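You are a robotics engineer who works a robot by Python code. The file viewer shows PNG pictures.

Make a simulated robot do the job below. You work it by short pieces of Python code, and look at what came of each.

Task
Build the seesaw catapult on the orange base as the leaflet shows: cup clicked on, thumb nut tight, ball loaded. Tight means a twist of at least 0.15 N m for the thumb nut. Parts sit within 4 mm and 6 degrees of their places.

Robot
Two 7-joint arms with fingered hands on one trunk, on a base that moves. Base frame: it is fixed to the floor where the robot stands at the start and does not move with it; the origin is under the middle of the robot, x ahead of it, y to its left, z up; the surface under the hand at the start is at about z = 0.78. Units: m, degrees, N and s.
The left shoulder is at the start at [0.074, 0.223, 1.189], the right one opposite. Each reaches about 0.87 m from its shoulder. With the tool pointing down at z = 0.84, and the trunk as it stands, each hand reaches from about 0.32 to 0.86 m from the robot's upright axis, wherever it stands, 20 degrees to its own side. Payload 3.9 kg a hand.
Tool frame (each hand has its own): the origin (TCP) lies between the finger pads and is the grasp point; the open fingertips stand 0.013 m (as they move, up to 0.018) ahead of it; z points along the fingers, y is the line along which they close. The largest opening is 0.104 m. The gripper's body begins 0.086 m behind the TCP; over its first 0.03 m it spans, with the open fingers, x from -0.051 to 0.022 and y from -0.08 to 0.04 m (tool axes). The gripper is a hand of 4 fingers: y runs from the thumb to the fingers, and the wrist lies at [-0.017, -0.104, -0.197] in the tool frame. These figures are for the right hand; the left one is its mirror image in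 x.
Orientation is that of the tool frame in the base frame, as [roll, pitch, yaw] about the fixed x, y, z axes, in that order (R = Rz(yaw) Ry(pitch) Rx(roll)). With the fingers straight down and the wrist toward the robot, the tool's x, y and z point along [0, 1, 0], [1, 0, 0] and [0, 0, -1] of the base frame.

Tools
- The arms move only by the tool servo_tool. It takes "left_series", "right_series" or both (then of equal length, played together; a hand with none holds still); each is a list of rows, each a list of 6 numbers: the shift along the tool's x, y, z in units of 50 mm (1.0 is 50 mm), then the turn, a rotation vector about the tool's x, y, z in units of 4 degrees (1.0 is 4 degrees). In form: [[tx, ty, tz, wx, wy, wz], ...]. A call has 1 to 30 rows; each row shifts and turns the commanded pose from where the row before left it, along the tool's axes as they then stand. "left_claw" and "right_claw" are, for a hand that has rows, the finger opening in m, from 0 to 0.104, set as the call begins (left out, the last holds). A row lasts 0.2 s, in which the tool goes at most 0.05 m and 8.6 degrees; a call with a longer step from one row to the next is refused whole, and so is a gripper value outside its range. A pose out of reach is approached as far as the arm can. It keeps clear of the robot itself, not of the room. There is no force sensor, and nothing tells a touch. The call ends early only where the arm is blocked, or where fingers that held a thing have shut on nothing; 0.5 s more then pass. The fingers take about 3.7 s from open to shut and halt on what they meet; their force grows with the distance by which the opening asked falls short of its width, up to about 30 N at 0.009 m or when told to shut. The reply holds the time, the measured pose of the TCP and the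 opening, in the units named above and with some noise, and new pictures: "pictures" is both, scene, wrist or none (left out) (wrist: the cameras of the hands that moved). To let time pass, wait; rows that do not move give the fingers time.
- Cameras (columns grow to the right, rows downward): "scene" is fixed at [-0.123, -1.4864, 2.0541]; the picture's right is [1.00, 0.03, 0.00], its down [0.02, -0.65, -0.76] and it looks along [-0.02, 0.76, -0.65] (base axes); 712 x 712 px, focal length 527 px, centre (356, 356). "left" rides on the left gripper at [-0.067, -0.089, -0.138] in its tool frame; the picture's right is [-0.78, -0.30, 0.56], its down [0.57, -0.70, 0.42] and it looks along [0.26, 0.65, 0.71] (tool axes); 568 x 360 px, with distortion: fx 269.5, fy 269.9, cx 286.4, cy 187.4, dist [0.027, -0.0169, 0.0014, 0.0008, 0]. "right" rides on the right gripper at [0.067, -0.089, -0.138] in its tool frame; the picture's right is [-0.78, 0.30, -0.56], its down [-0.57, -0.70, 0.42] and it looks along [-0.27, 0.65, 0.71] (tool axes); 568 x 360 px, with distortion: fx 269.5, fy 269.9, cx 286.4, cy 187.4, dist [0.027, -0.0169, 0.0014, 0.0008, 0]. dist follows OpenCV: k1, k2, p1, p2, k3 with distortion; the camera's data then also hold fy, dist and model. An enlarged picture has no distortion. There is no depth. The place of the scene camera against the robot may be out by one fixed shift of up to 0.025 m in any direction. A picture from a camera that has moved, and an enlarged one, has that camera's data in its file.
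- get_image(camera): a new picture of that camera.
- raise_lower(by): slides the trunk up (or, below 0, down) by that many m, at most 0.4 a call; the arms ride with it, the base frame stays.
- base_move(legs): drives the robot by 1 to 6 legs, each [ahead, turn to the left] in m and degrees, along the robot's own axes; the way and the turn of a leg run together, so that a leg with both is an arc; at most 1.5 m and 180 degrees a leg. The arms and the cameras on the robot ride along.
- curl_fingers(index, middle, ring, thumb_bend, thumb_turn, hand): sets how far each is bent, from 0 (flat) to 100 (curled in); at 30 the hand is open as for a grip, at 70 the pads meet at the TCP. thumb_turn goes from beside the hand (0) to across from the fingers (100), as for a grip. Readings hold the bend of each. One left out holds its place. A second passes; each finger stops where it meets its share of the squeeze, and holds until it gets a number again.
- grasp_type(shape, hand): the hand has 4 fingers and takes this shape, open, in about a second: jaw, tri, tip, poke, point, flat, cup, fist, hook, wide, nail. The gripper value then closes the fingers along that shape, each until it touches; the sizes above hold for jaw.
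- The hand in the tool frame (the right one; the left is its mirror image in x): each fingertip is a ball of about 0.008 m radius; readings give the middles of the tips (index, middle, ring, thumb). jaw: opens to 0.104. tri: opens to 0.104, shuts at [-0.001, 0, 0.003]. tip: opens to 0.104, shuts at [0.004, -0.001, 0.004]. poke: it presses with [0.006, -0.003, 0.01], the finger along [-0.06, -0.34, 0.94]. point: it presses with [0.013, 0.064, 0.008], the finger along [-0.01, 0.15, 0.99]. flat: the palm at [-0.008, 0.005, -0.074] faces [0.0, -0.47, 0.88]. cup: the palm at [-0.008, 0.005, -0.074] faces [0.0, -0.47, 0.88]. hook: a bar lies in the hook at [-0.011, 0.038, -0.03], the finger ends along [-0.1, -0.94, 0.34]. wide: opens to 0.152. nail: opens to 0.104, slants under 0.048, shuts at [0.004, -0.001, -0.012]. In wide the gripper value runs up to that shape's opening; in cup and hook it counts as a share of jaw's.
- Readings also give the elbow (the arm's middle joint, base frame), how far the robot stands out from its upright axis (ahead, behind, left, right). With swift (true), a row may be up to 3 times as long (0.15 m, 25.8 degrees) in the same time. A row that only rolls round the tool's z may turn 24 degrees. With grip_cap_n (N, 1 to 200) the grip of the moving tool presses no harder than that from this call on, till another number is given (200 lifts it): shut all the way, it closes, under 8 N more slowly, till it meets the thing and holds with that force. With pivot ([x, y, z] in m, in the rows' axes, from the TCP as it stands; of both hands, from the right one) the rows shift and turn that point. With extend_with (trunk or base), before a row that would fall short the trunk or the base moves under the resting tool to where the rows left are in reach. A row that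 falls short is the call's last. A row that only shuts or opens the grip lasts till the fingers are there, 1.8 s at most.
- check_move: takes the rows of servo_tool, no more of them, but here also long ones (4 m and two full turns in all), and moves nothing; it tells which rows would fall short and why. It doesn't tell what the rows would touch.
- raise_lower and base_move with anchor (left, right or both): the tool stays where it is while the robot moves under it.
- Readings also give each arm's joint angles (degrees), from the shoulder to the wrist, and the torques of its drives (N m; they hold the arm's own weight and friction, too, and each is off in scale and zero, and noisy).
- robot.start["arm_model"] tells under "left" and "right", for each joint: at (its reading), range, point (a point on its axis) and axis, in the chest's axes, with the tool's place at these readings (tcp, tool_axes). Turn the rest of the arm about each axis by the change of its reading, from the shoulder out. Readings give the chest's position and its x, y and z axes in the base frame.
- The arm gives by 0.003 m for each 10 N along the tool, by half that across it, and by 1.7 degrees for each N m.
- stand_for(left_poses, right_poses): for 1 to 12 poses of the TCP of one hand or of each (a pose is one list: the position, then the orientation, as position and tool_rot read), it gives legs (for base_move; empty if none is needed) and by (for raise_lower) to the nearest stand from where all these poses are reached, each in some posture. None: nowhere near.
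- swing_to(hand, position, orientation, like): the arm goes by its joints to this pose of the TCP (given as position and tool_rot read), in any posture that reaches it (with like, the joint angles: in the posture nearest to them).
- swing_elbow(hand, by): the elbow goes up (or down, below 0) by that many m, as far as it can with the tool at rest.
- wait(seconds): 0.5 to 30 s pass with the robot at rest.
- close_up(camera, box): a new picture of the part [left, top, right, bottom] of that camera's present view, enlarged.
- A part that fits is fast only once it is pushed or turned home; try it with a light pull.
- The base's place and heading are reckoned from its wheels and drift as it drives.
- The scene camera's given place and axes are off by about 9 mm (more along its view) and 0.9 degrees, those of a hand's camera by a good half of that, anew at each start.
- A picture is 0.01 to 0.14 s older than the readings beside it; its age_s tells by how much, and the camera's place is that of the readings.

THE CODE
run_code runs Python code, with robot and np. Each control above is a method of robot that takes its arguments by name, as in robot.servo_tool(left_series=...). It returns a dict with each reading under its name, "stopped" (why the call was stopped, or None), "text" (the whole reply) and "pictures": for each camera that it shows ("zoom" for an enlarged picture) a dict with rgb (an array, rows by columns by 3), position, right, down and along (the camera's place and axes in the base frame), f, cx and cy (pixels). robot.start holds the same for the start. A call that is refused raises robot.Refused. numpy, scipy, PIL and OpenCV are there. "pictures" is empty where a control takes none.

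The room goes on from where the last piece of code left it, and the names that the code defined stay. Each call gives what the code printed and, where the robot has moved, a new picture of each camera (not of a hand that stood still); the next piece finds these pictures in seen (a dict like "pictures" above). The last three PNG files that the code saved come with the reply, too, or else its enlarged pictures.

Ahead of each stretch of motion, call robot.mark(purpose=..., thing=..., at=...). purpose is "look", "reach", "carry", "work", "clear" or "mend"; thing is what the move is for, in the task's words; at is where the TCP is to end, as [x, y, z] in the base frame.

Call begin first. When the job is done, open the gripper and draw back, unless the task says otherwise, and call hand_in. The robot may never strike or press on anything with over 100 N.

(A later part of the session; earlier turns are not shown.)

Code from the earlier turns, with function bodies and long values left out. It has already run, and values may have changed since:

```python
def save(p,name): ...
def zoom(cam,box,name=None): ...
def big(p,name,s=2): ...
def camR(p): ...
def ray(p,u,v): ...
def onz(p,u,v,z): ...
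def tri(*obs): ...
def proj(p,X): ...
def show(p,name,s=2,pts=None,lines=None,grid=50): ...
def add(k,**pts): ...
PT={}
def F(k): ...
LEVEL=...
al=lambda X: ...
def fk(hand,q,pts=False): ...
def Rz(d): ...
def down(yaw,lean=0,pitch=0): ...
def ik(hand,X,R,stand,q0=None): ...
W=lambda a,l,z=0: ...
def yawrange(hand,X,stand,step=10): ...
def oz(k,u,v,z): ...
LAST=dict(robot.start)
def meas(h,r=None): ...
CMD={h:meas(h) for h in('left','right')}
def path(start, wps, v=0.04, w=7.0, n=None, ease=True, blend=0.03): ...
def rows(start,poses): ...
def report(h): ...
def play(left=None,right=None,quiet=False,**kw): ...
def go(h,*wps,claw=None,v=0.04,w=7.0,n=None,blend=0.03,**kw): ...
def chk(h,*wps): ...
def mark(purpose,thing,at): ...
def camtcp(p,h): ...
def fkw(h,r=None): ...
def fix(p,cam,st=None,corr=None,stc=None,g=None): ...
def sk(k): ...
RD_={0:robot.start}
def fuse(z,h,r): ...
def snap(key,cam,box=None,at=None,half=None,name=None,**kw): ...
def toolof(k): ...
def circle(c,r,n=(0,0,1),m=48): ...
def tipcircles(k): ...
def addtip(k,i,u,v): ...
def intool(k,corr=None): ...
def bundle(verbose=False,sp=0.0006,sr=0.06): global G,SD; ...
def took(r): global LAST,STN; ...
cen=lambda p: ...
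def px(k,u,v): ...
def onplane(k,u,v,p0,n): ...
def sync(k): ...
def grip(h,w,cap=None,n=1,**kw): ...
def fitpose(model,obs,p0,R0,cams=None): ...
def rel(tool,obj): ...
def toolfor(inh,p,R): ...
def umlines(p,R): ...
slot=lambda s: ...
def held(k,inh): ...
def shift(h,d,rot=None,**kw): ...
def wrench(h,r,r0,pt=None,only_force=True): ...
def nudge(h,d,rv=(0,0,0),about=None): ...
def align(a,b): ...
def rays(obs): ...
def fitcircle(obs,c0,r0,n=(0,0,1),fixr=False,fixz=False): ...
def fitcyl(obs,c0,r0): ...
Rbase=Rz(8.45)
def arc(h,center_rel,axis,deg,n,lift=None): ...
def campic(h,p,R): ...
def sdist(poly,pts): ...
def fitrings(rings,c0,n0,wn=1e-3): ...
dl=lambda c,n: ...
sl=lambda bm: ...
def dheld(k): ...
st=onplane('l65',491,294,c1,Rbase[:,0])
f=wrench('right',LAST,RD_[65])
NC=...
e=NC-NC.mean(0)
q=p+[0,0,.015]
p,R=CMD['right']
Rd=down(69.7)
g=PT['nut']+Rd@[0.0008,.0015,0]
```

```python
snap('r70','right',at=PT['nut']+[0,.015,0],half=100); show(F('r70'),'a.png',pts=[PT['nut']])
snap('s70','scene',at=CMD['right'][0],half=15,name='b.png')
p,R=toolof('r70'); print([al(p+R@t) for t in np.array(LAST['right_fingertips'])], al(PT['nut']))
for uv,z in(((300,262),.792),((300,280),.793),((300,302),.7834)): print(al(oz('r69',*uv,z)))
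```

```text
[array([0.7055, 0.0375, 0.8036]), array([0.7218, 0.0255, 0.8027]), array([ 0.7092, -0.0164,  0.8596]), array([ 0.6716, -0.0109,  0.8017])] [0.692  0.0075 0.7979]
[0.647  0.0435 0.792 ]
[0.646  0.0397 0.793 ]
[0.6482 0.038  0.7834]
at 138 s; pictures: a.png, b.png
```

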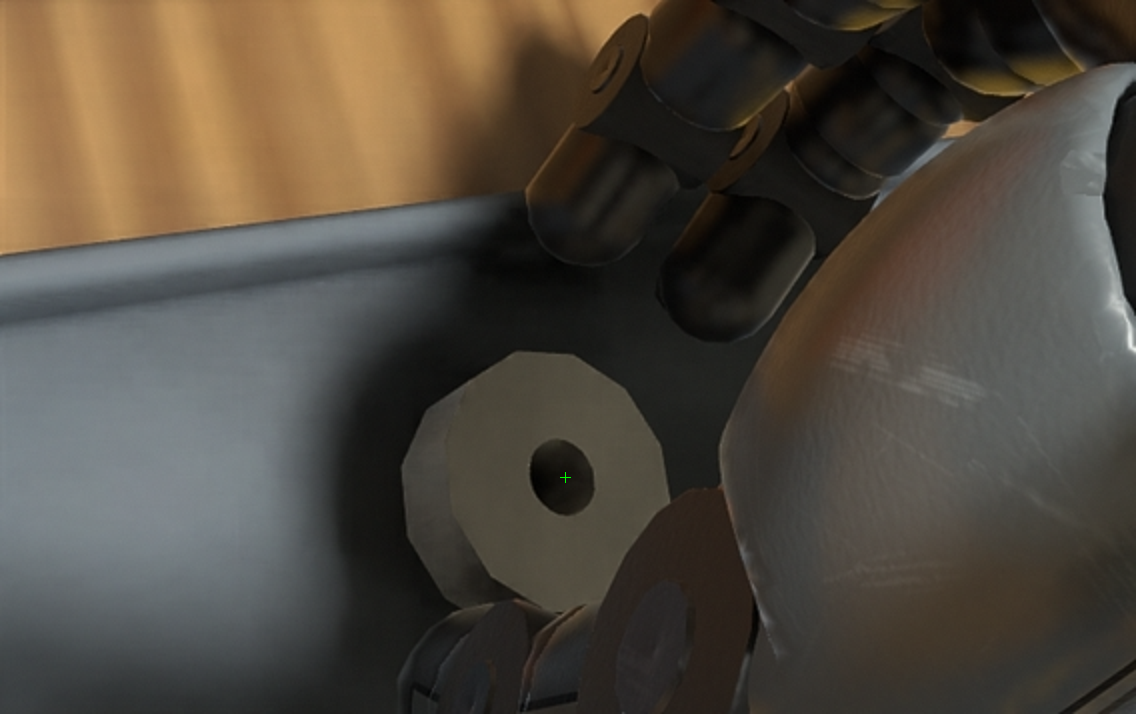

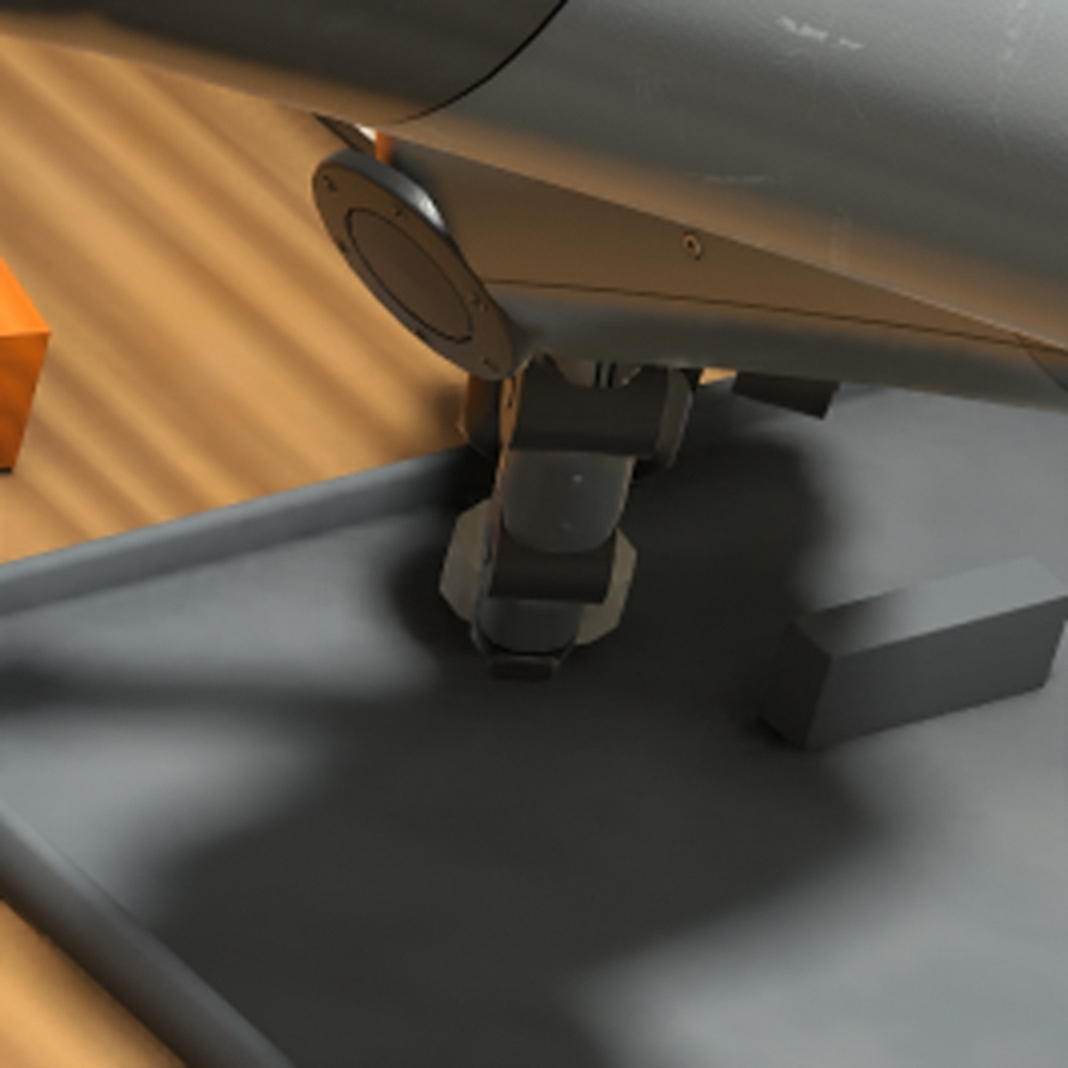

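```python
p,R=CMD['right']; Rd=down(38.5); g=PT['nut']+Rd@[0.0003,.001,0]; g[2]=.7978
mark('mend','thumb nut',g)
go('right',(p+[0,0,.012],R),(g+[0,0,.013],Rd),(g,Rd),v=0.007,w=7,blend=0.002,claw=0.039); print(wrench('right',LAST,RD_[69]))
assert LAST['right_position'][2]<.8005
snap('r71','right',at=PT['nut']+[0,.015,0],half=100); show(F('r71'),'c.png',pts=[PT['nut']])
mark('reach','thumb nut',g)
grip('right',0.0,cap=12)
mark('carry','thumb nut',PT['stud2']+[0,0,.015])
go('right',(g+[0,0,.04],Rd),v=0.012); print(LAST['right_fingertips'])
snap('r73','right',at=CMD['right'][0],half=60); show(F('r73'),'a.png')
snap('s73','scene',at=CMD['right'][0],half=15,name='b.png')
```

```text
[71] t=140.6 right p=[0.631  0.2826 0.7972] err_mm=[-1.7 -0.  -0.6] err_deg=[-0.19  0.24 -0.2 ] open=0.0376 stop=None
    q=[36.7, 71.2, -71.4, 115.9, 19.8, -56.7, 88.0] tau=[11.74, 6.8, 7.43, 1.94, -1.07, 0.27, -0.01]
[ 1.5   2.99 -4.73]
[72] t=142.1 right p=[0.6311 0.2824 0.7973] err_mm=[-1.6 -0.2 -0.5] err_deg=[-0.19  0.24 -0.2 ] open=0.0216 stop=None
    q=[36.7, 71.2, -71.4, 115.9, 19.8, -56.7, 88.0] tau=[11.76, 6.31, 7.96, 1.73, -0.98, 0.2, -0.02]
    tips [[0.0084, 0.0189, 0.003], [-0.0111, 0.0171, 0.0043], [-0.0304, -0.0068, -0.0579], [0.0004, -0.0203, 0.0027]]
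[73] t=143.6 right p=[0.6325 0.2819 0.8383] err_mm=[-0.2 -0.7  0.5] err_deg=[-0.19  0.24 -0.2 ] open=0.021 stop=None
    q=[38.8, 75.1, -68.6, 121.0, 25.2, -59.4, 85.8] tau=[12.48, 7.32, 8.12, 2.24, -0.97, 0.18, -0.01]
[[0.0084, 0.0189, 0.003], [-0.0111, 0.0171, 0.0043], [-0.03, -0.0054, -0.0642], [0.0004, -0.0203, 0.0027]]
at 144 s; pictures: scene, right, c.png, a.png, b.png
```

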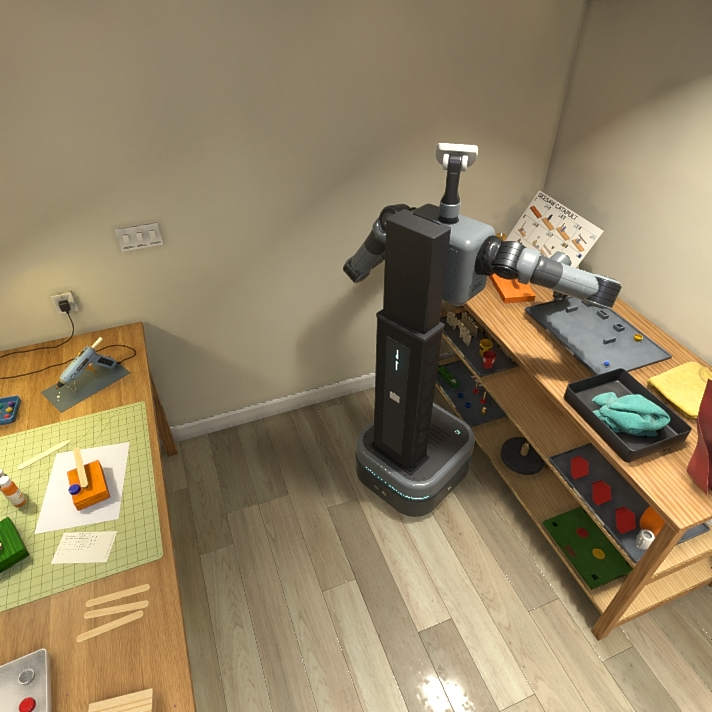

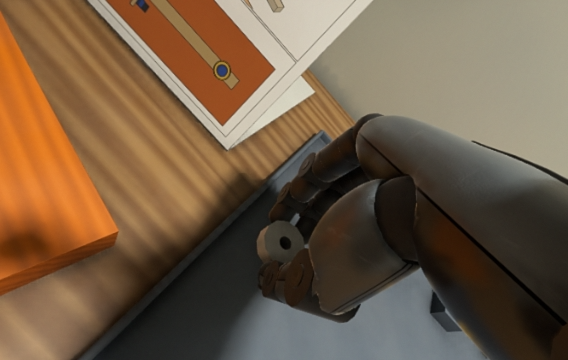

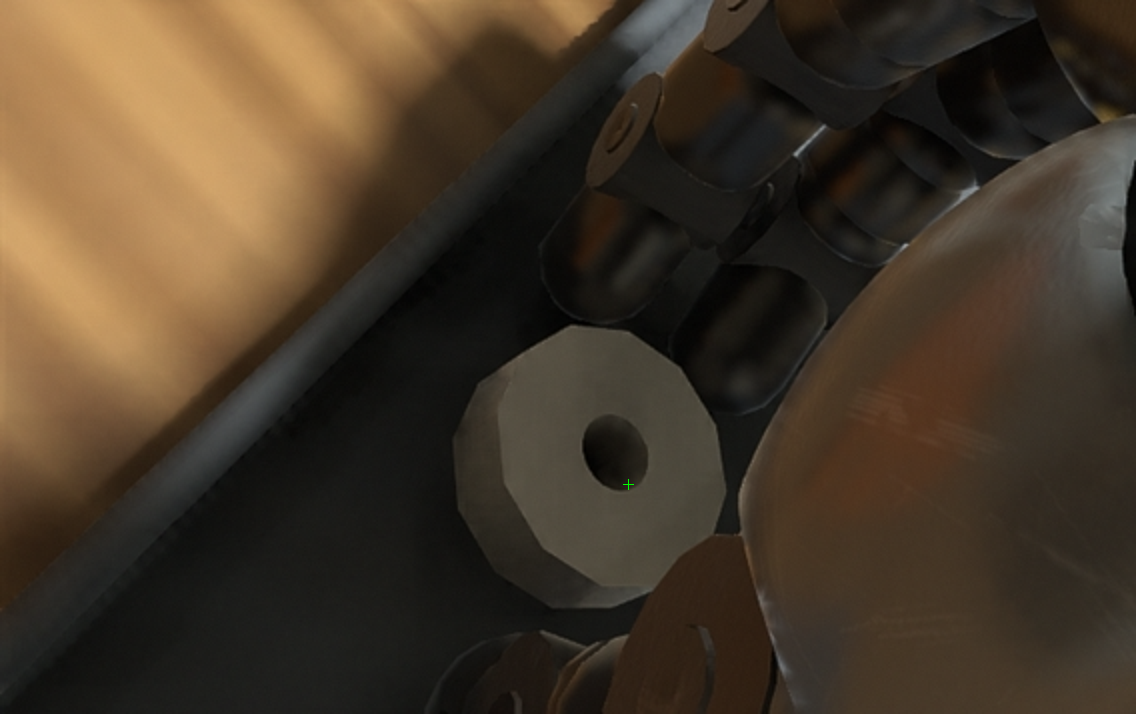

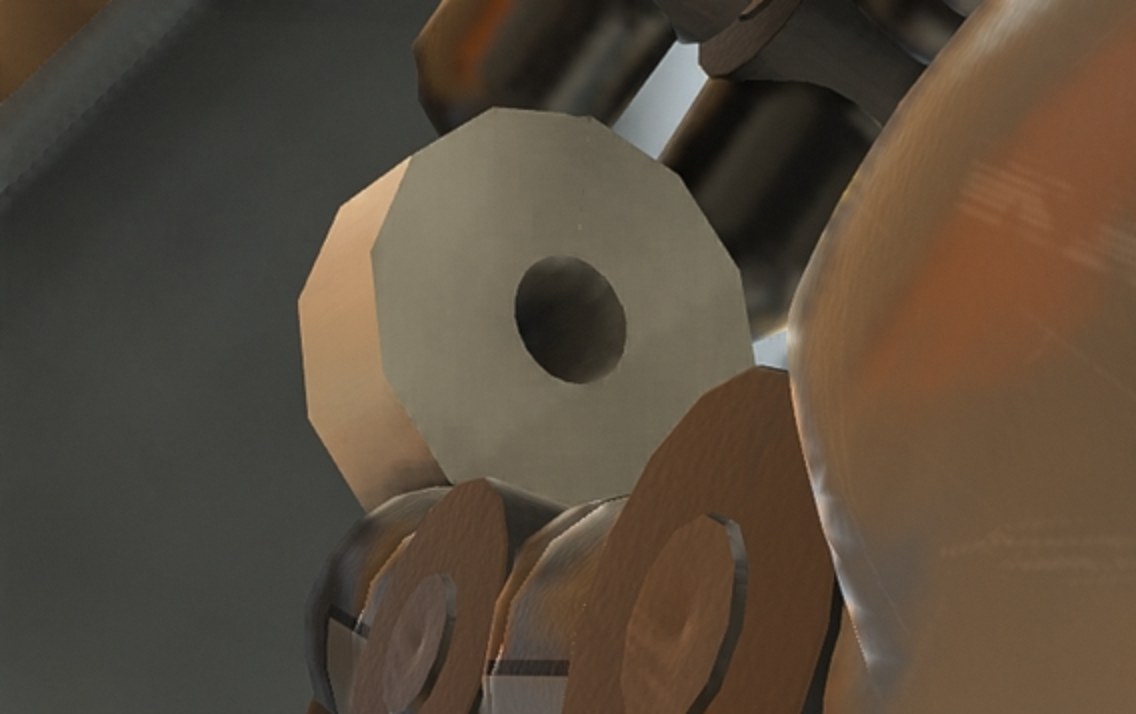

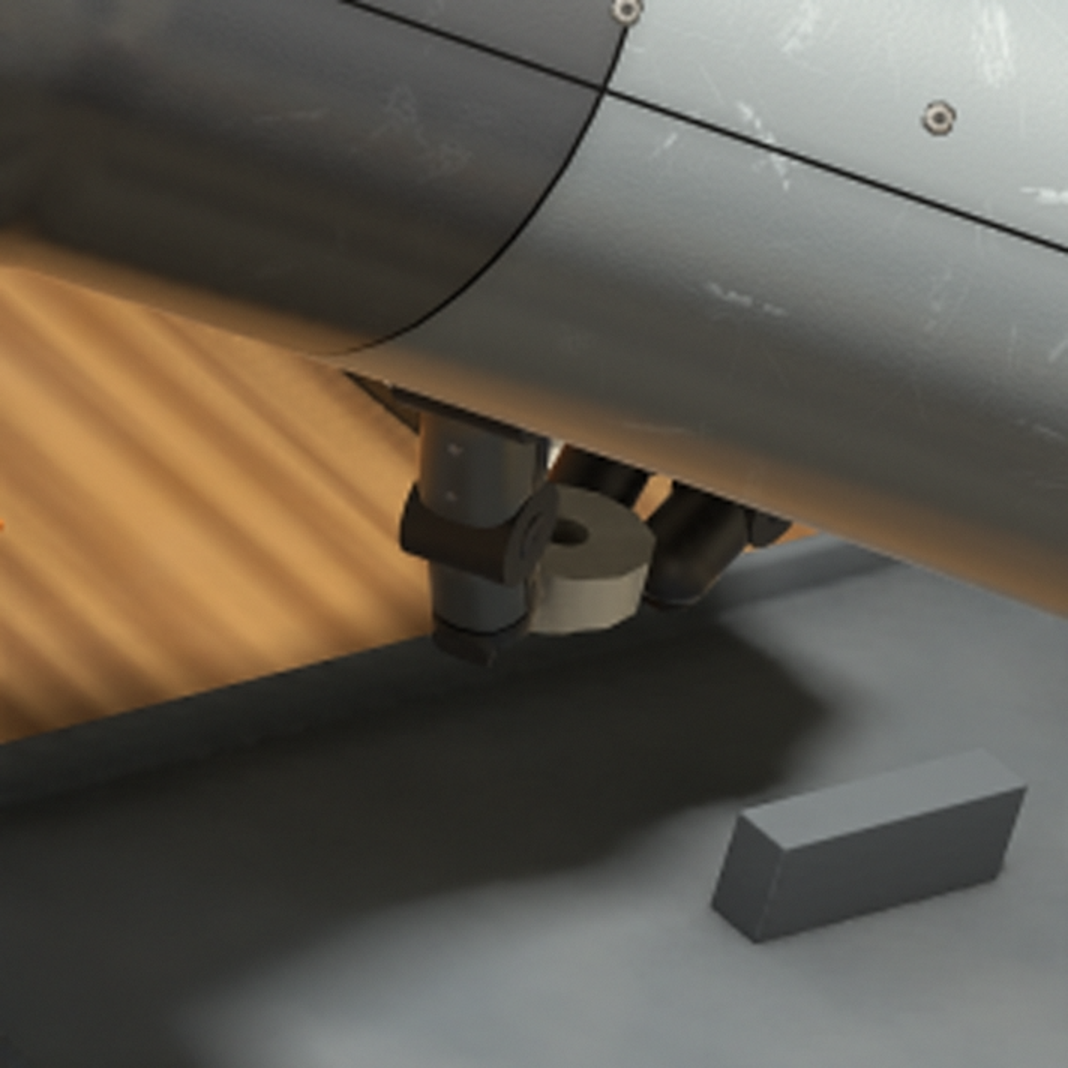

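```python
NM={'c':np.zeros(3)}
for i in range(12):
    NM['t%d'%i]=Rz(-30*i)@[.01504,0,0]; NM['b%d'%i]=NM['t%d'%i]-[0,0,.010]
p,R=toolof('r73')
o=fitpose(NM,{'r73':dict(t0=(449,484),t1=(384,375),t2=(370,252),t3=(411,155),t4=(495,107),t5=(593,117),t6=(681,177),t7=(740,268),b1=(308,417),b2=(297,301),b3=(339,207),c=(570,319)),'s73':dict(c=(563,531))},p,Rz(200))
inn=rel((p,R),o); print(inn); dc,dn=inn[0],inn[1][:,2]; NH=.0146
fitcircle({'r73':[(514,306),(562,255),(626,328),(580,384)]},o[0],.004,o[1][:,2],fixz=True)
st=PT['stud2'].copy()
Rt=down(127); Rt=align(Rt@dn,[0,0,1])@Rt; T=st+[0,0,NH+.006]-Rt@dc
sync('r73')
wp=[(W(.69,.02,.94),down(60)),(W(.67,.2,.995),down(100)),(T+[0,0,.035],Rt),(T,Rt)]
chk('right',*wp)
go('right',*wp,v=0.035,blend=0.02)
snap('r74','right',at=CMD['right'][0]-[0,0,.05],half=200); show(F('r74'),'a.png',pts=[PT[k] for k in['Opp','Omp','V1bmp']+LEVEL[-1]])
snap('r74b','right',at=CMD['right'][0]-[0,0,.015],half=60); show(F('r74b'),'c.png')
snap('l74','left',at=st-[0,0,.012],half=48); show(F('l74'),'b.png')
c,n=dheld('r74'); print(Rbase.T@(c-n*NH-st)*1000)
```

```text
fit [0.6332 0.2839 0.8384] rpy [   1.01    0.22 -157.24] res [ 0.1 -0.4 -1.6 -0.8  0.   0.7  1.5  0.5 -1.2  0.  -2.4 -1.6 -1.8 -1.9 -0.   3.1  1.1  0.7  1.8 -0.5  2.5 -1.1  1.3  0.8 -3.2  0.5]
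(array([ 0.0007,  0.0008, -0.0001]), array([[ 0.2689, -0.963 ,  0.0198],
       [-0.9631, -0.269 , -0.0027],
       [ 0.0079, -0.0183, -0.9998]]))
circle [0.6332 0.284  0.8384] r 4.32 res [-0.  0. -0.  0.]
every row is in reach
right fingertips at the last pose, as now bent (base frame): [[0.428, 0.625, 0.959], [0.444, 0.635, 0.958], [0.473, 0.63, 1.026], [0.458, 0.599, 0.96]]
[74] t=147.5 right p=[0.4458 0.6182 0.9646] err_mm=[-1.9  1.2  2.1] err_deg=[-0.03 -0.19  0.3 ] open=0.0199 stop=None
    q=[83.1, 14.5, -63.0, 48.6, 99.0, -62.0, -35.4] tau=[20.22, 4.56, 5.99, 0.88, -0.21, 0.68, -0.03]
[-1.6528  1.4268  7.282 ]
at 147 s; pictures: scene, right, a.png, c.png, b.png
```

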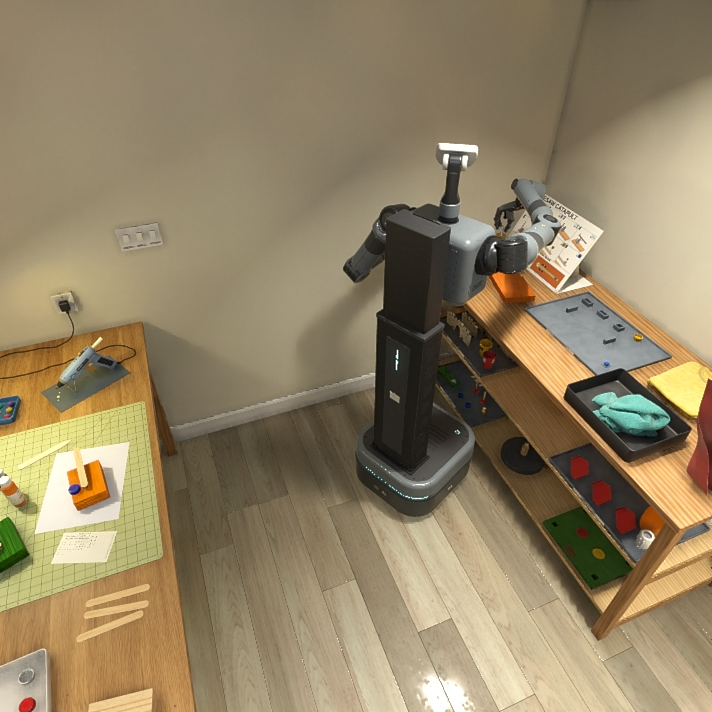

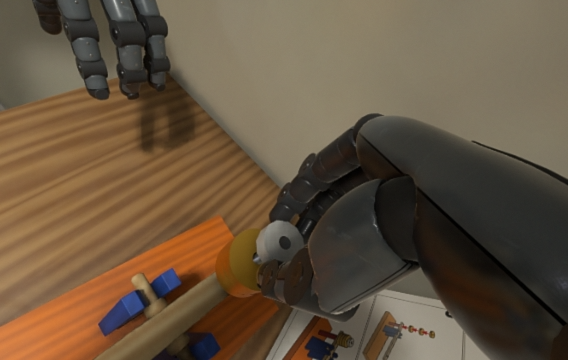

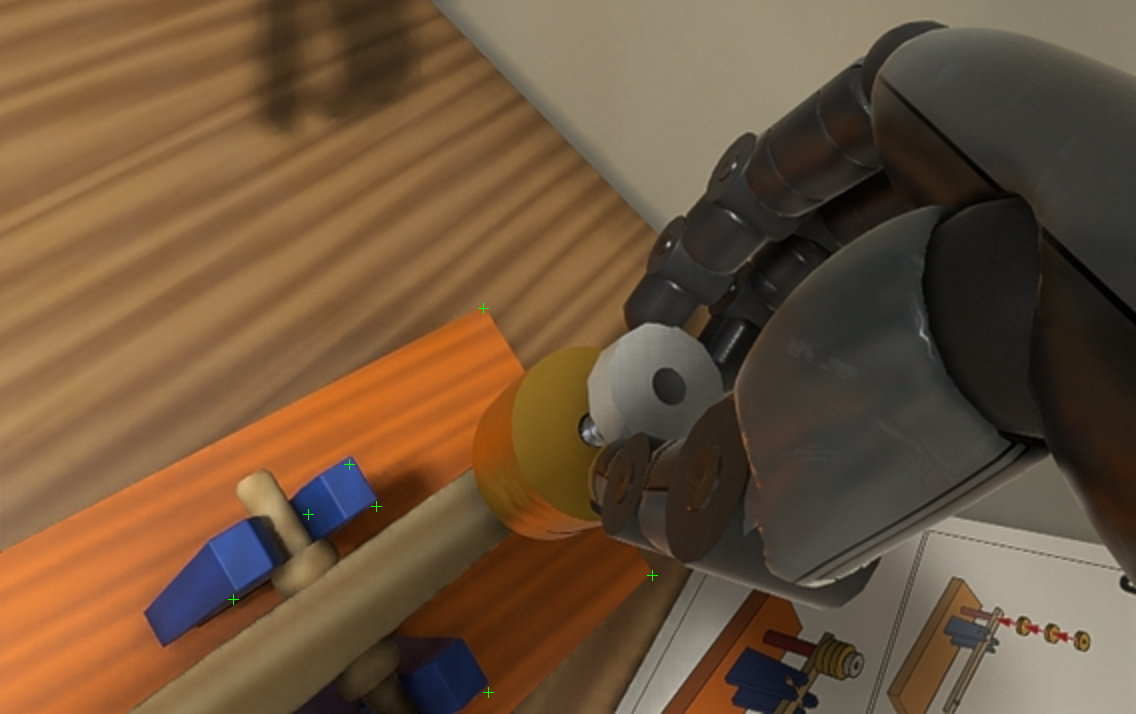

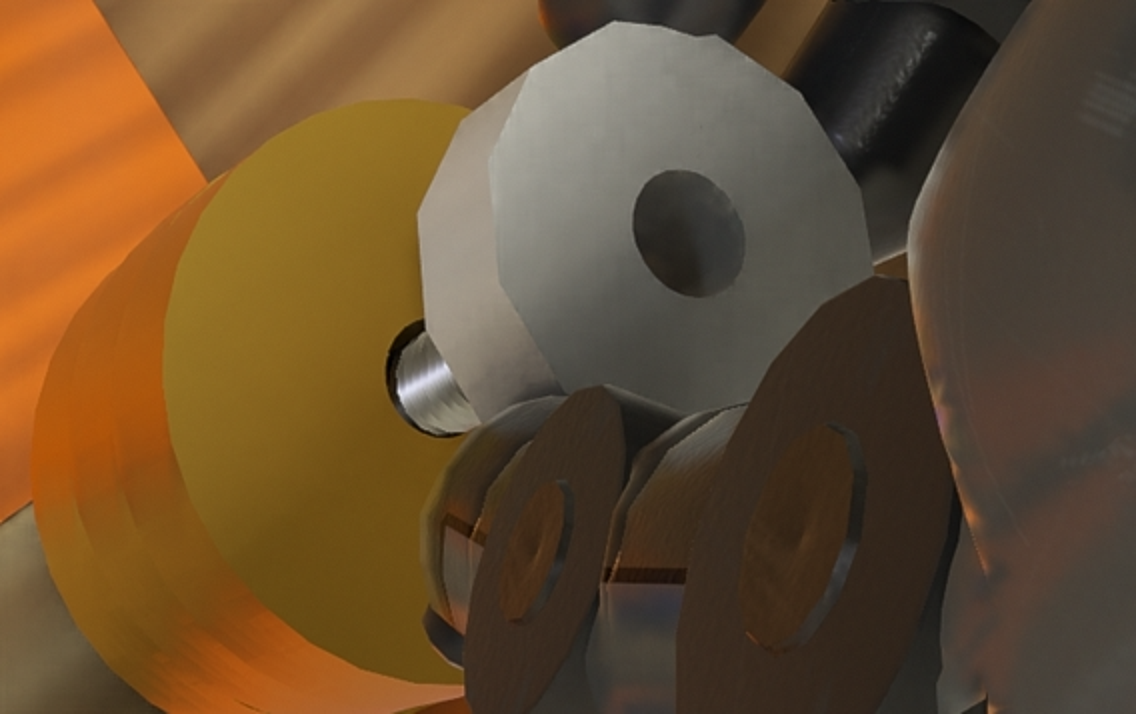

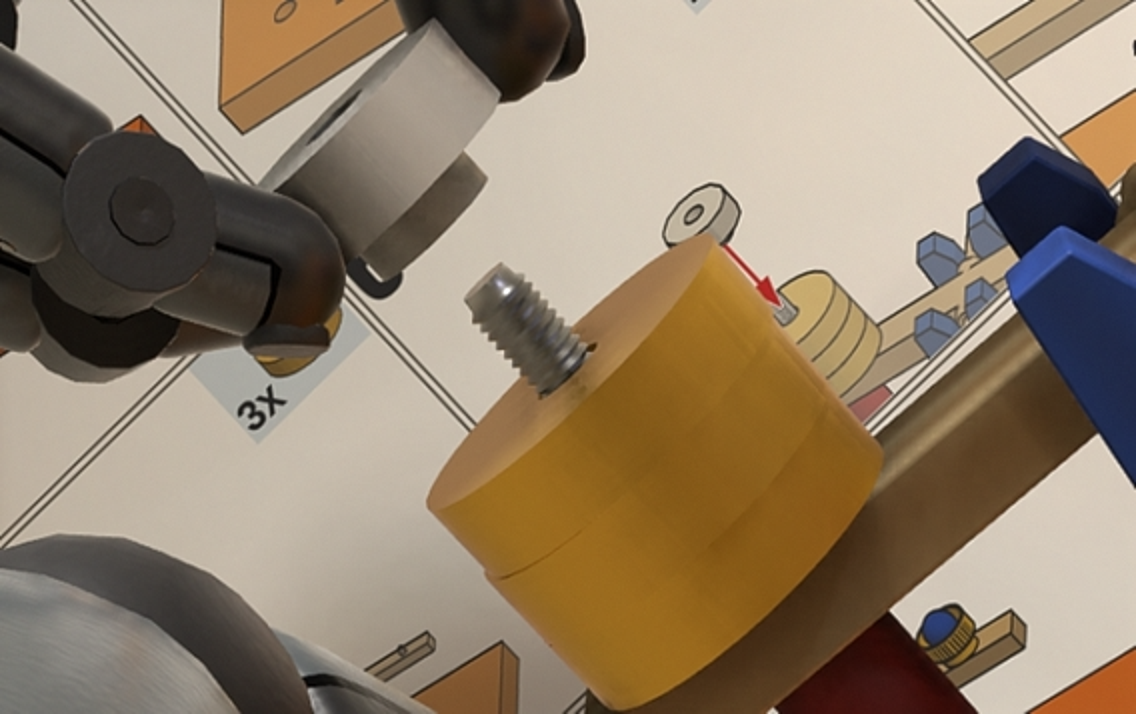

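```python
add('r74',Omp=(484,308),Opp=(652,575),V1tmp=(351,457),V1tpp=(378,501),V2tpp=(489,689))
add('l74',stud2=(483,280),V2tpp=(977,181),V1tpp=(1005,278))
bundle()
st=PT['stud2']; print(st)
p0,R0=held('r74b',inn)
pn,Rn=fitpose(NM,{'r74b':dict(t1=(501,288),t2=(489,165),t3=(529,70),t4=(613,20),t5=(716,36),t6=(799,91),t7=(859,186),b1=(427,331),b2=(417,215),b3=(458,122),c=(689,233)),'l74':dict(c=(331,118))},p0,R0)
print(p0,pn, (pn-st)*1000,(p0-st)*1000, Rn[:,2])
L=[circle(pn,.0043,Rn[:,2],40),circle(pn-Rn[:,2]*NH,.008,Rn[:,2],40),[pn+Rn@NM['t%d'%(i%12)] for i in range(13)],[pn+Rn@NM['b%d'%(i%12)] for i in range(13)],[st-[0,0,.014],st+[0,0,.03]]]
show(F('l74'),'a.png',2,lines=L); show(F('r74b'),'b.png',2,lines=L)
```

```text
left mm [-5.4  0.7  0.2] deg [-0.5   0.25  0.4 ] sd [0.4 0.4 0.6] [0.06 0.06 0.05]
right mm [3.6 0.  6.6] deg [ 0.35 -0.35  0.79] sd [0.3 0.3 0.5] [0.05 0.05 0.04]
scene mm [-4.4 11.5  1.2] deg [-0.12  0.03  0.48] sd [2.5 2.3 1.7] [0.05 0.06 0.05]
G [-2.6179  0.4954] -0.37286135042831775 cost 200.6 632
l1a rms 1.9 max 4.4 peg
r17b rms 2.0 max 3.9 H1bmm
r28 rms 2.9 max 4.8 H3bmm
s2 rms 1.4 max 4.2 Asp
('right', 68) [0.2  0.43 0.18] [0.01 0.   0.04]
('right', 69) [ 0.34 -0.66 -0.34] [0.01 0.02 0.01]
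('right', 74) [-0.2   0.45 -0.15] [ 0.03 -0.01 -0.02]
[0.4463 0.6171 0.9423]
fit [0.4451 0.617  0.9647] rpy [  0.51  -0.76 -68.8 ] res [-0.5 -1.  -0.7  0.1  2.3 -1.6  0.3  1.1 -5.4 -5.3  0.7  0.4  1.8  2.2 -0.6  2.  -0.7  0.3  1.7 -0.8  1.9  1.8  1.8  0.4]
[0.4451 0.6181 0.9637] [0.4451 0.617  0.9647] [-1.212  -0.0589 22.362 ] [-1.1992  1.0506 21.4207] [-0.0131  0.0091  0.9999]
at 147 s; pictures: a.png, b.png
```

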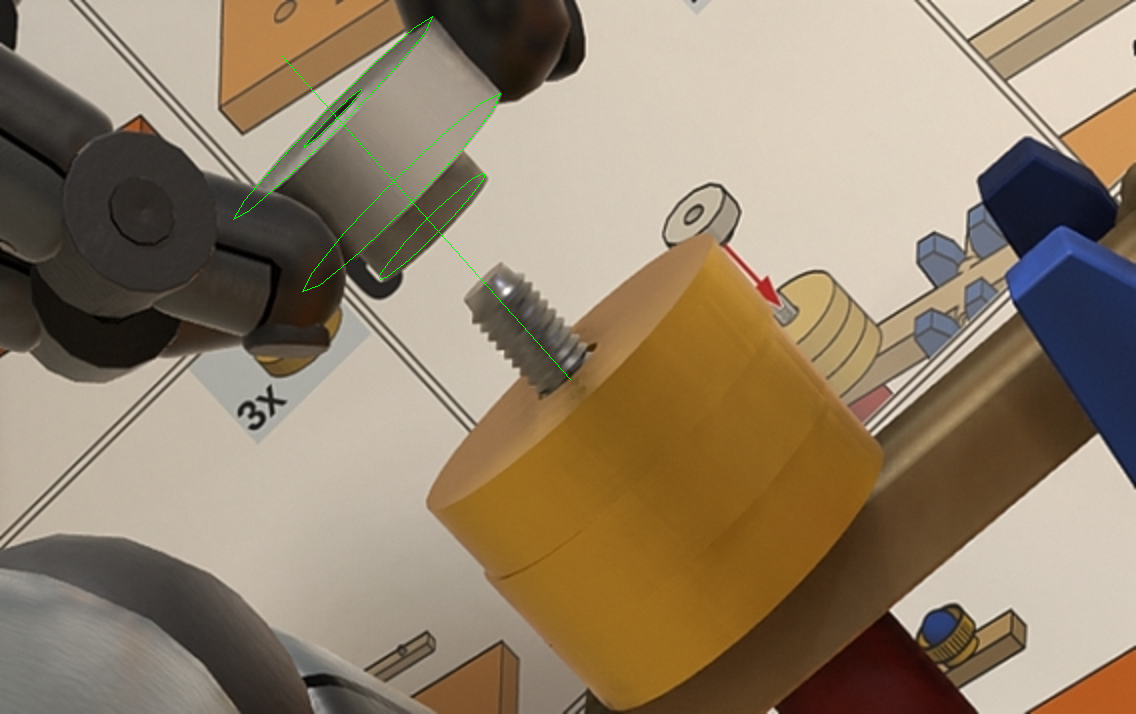

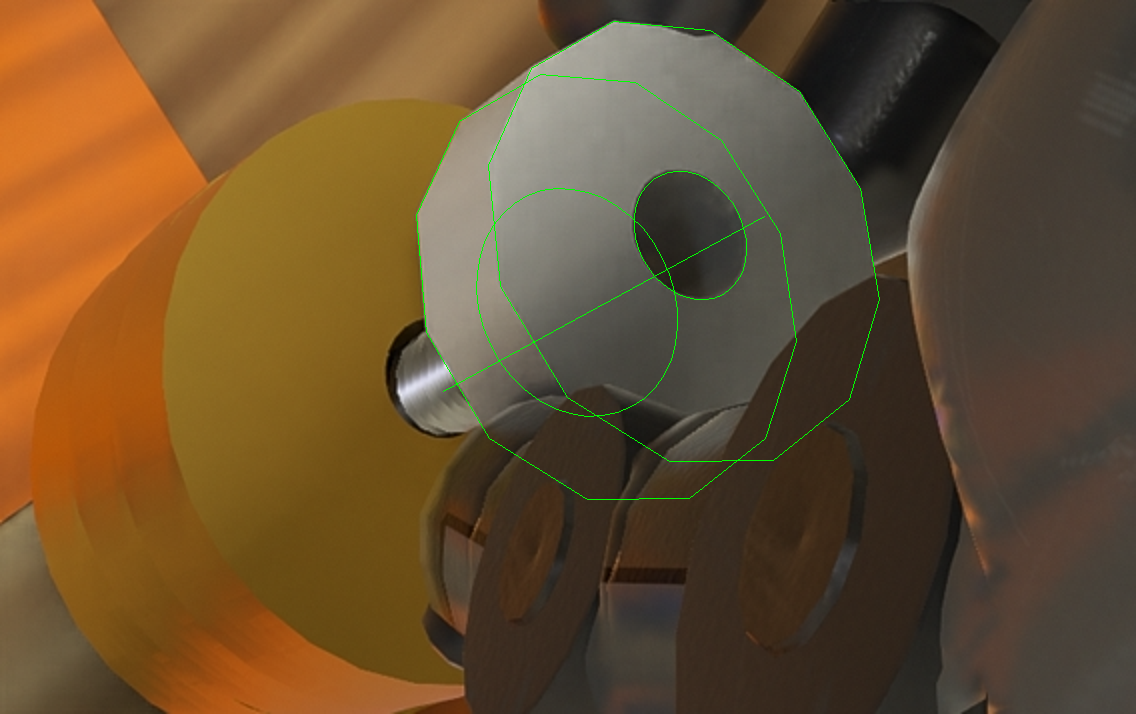

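```python
mark('carry','thumb nut',[st[0],st[1],0.956])
r0=RD_[74]
r=shift('right',[1.2,0.0,-7.5],n=3)
print(wrench('right',r,r0))
def nutlines(pn,Rn): return [circle(pn,.0043,Rn[:,2],40),circle(pn-Rn[:,2]*NH,.008,Rn[:,2],40),[pn+Rn@NM['t%d'%(i%12)] for i in range(13)],[pn+Rn@NM['b%d'%(i%12)] for i in range(13)],[st-[0,0,.014],st+[0,0,.03]]]
inn=rel(toolof('r74b'),(pn,Rn))
snap('r75','right',at=st+[0,0,.005],half=70)
snap('l75','left',at=st-[0,0,.004],half=48)
p0,R0=held('r75',inn); print((p0-st)*1000)
show(F('l75'),'a.png',2,lines=nutlines(p0,R0)[-1:]); show(F('r75'),'b.png',2,lines=nutlines(p0,R0))
```

```text
[75] t=148.2 right p=[0.4468 0.6166 0.9571] err_mm=[-2.1 -0.4  2.1] err_deg=[-0.02 -0.05  0.3 ] open=0.0204 stop=None
    q=[82.4, 14.3, -63.0, 48.4, 98.9, -61.5, -35.9] tau=[20.86, 4.45, 6.11, 1.38, -0.25, 0.65, -0.02]
[-0.01  0.42 -0.97]
[ 0.2812 -1.4678 15.3234]
at 148 s; pictures: scene, right, a.png, b.png
```

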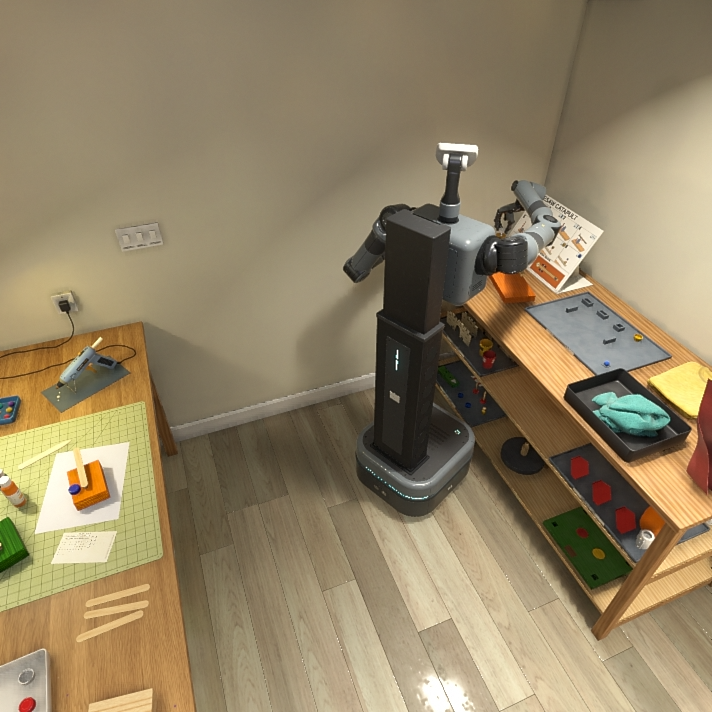

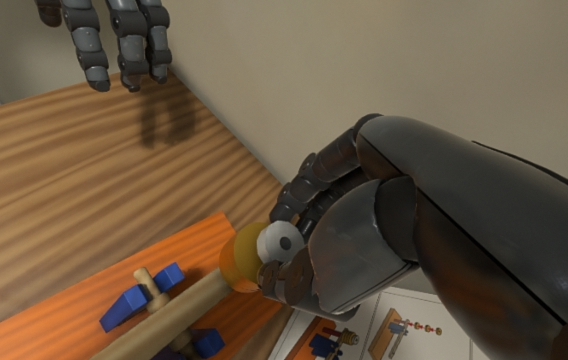

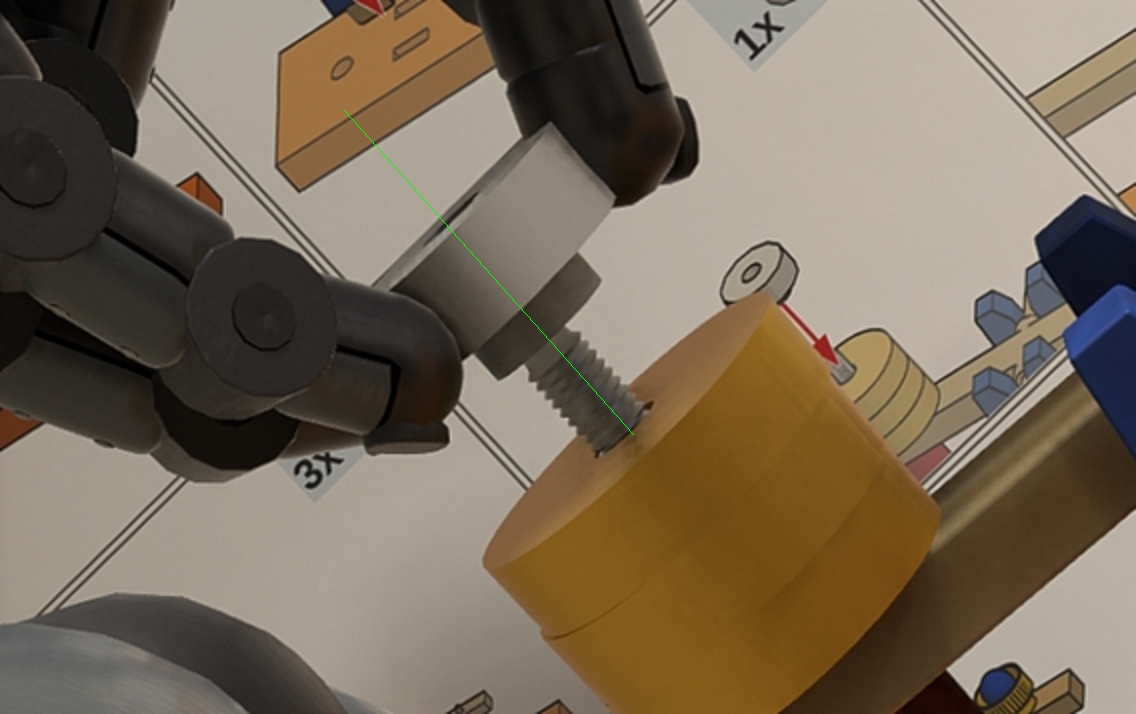

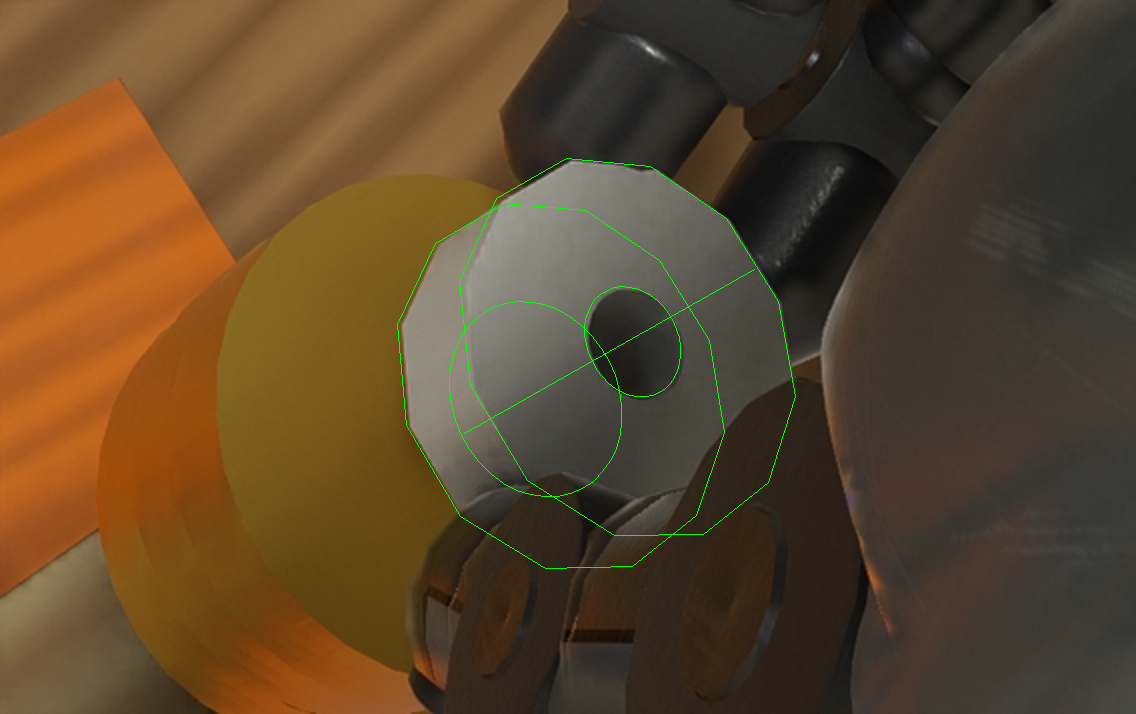

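```python
r0=RD_[75]
r=shift('right',[-0.2,0.2,-2.5],n=2)
print(wrench('right',r,r0))
snap('r76','right',at=st+[0,0,.005],half=70)
snap('l76','left',at=st-[0,0,.004],half=48)
p0,R0=held('r76',inn); print((p0-st)*1000)
show(F('l76'),'a.png',2,lines=nutlines(p0,R0)[-1:]); show(F('r76'),'b.png',2,lines=nutlines(p0,R0))
```

```text
[76] t=149.0 right p=[0.4469 0.6149 0.9557] err_mm=[-1.8 -2.3  3.2] err_deg=[ 0.12 -0.07  0.1 ] open=0.0207 stop=None
    q=[82.2, 14.5, -63.1, 48.9, 98.6, -61.2, -35.7] tau=[18.75, 3.17, 5.05, 0.85, -0.08, 0.16, -0.04]
[0.72 0.97 3.66]
[-0.0606 -2.3601 14.5325]
at 149 s; pictures: scene, a.png, b.png
```

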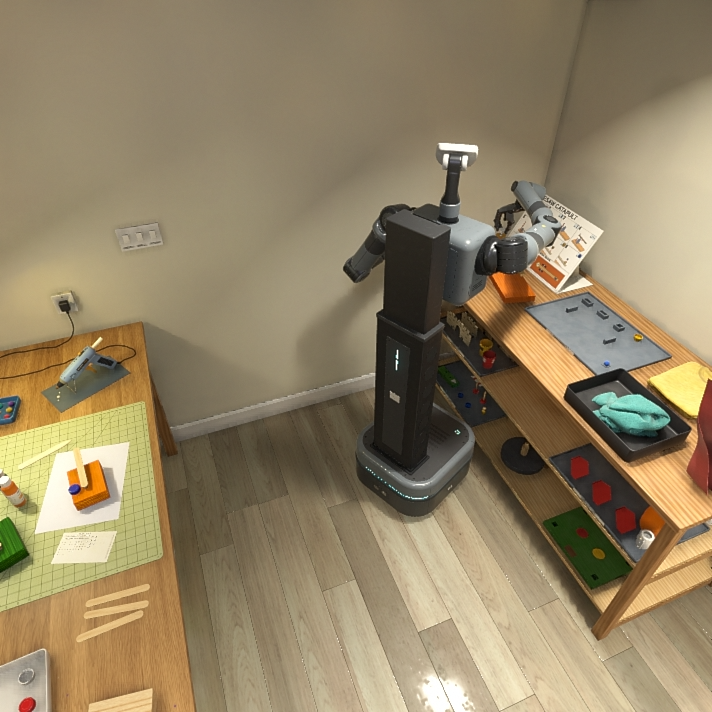

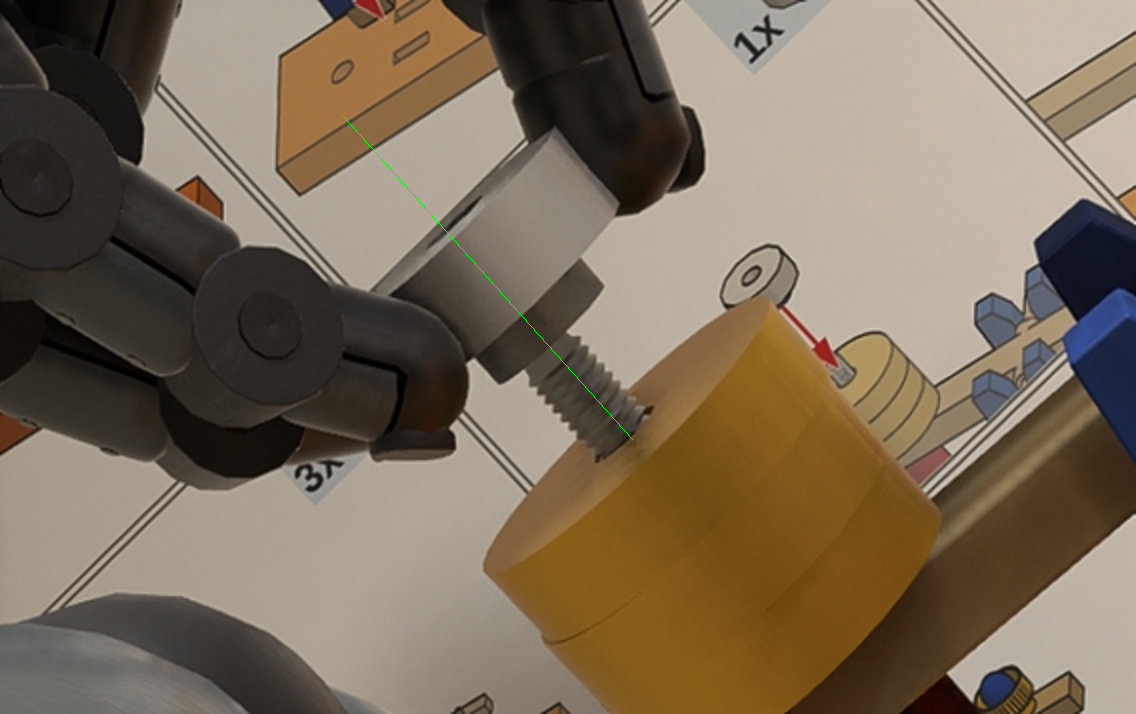

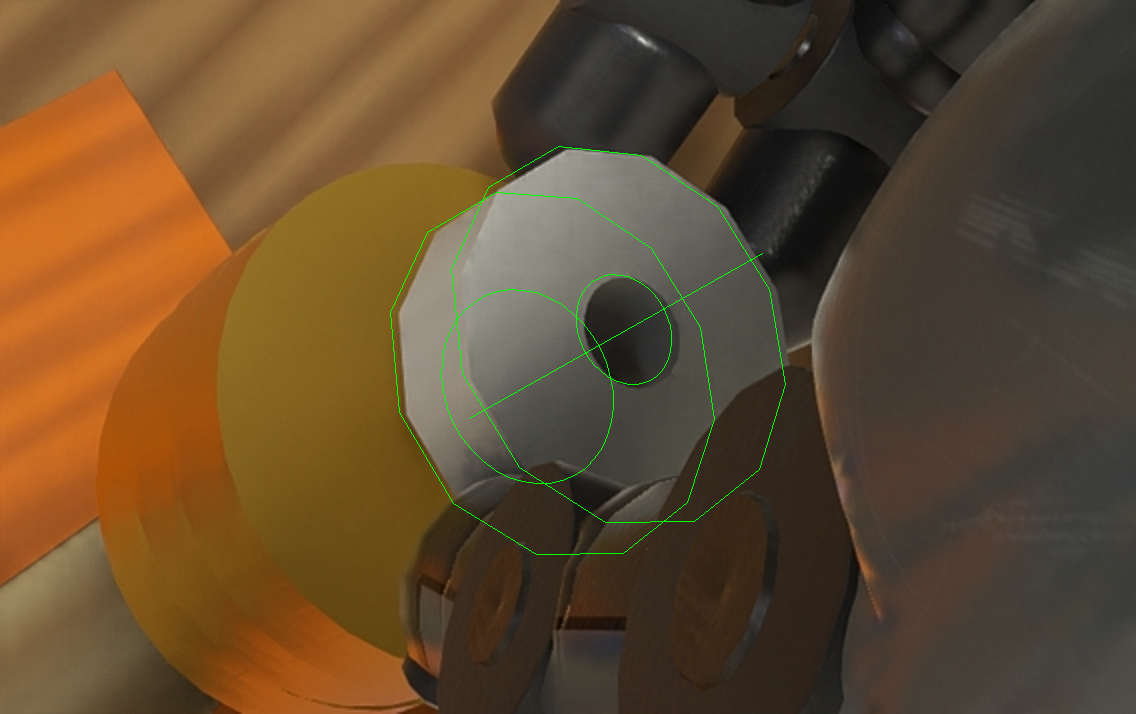

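```python
mark('work','thumb nut',[st[0],st[1],0.955])
cr=CMD['right'][1]@inn[0]; print(cr, inn[0], CMD['right'][0]+cr)
r=play(right=arc('right',cr,[0,0,1],-60,9,lift=[-0.0005,0,0.0]))
print(wrench('right',r,r0))
snap('r77','right',at=st+[0,0,.005],half=70)
snap('l77','left',at=st-[0,0,.004],half=48)
p0,R0=held('r77',inn); print((p0-st)*1000)
show(F('l77'),'a.png',2,lines=nutlines(p0,R0)[-1:]); show(F('r77'),'b.png',2,lines=nutlines(p0,R0))
```

```text
[-0.001  -0.0009  0.001 ] [ 0.0014 -0.0001 -0.001 ] [0.4477 0.6163 0.9535]
[77] t=152.0 right p=[0.4456 0.6132 0.9541] err_mm=[-2.9 -2.7  1.6] err_deg=[0.38 0.24 0.2 ] open=0.0207 stop=None
    q=[82.8, 23.7, -80.8, 77.4, 55.0, -58.4, 62.9] tau=[18.36, 4.41, 8.05, 0.02, -0.87, 0.27, -0.03]
[-2.72 -0.69 -0.75]
[-1.6406 -2.4979 12.4206]
at 152 s; pictures: scene, right, a.png, b.png
```

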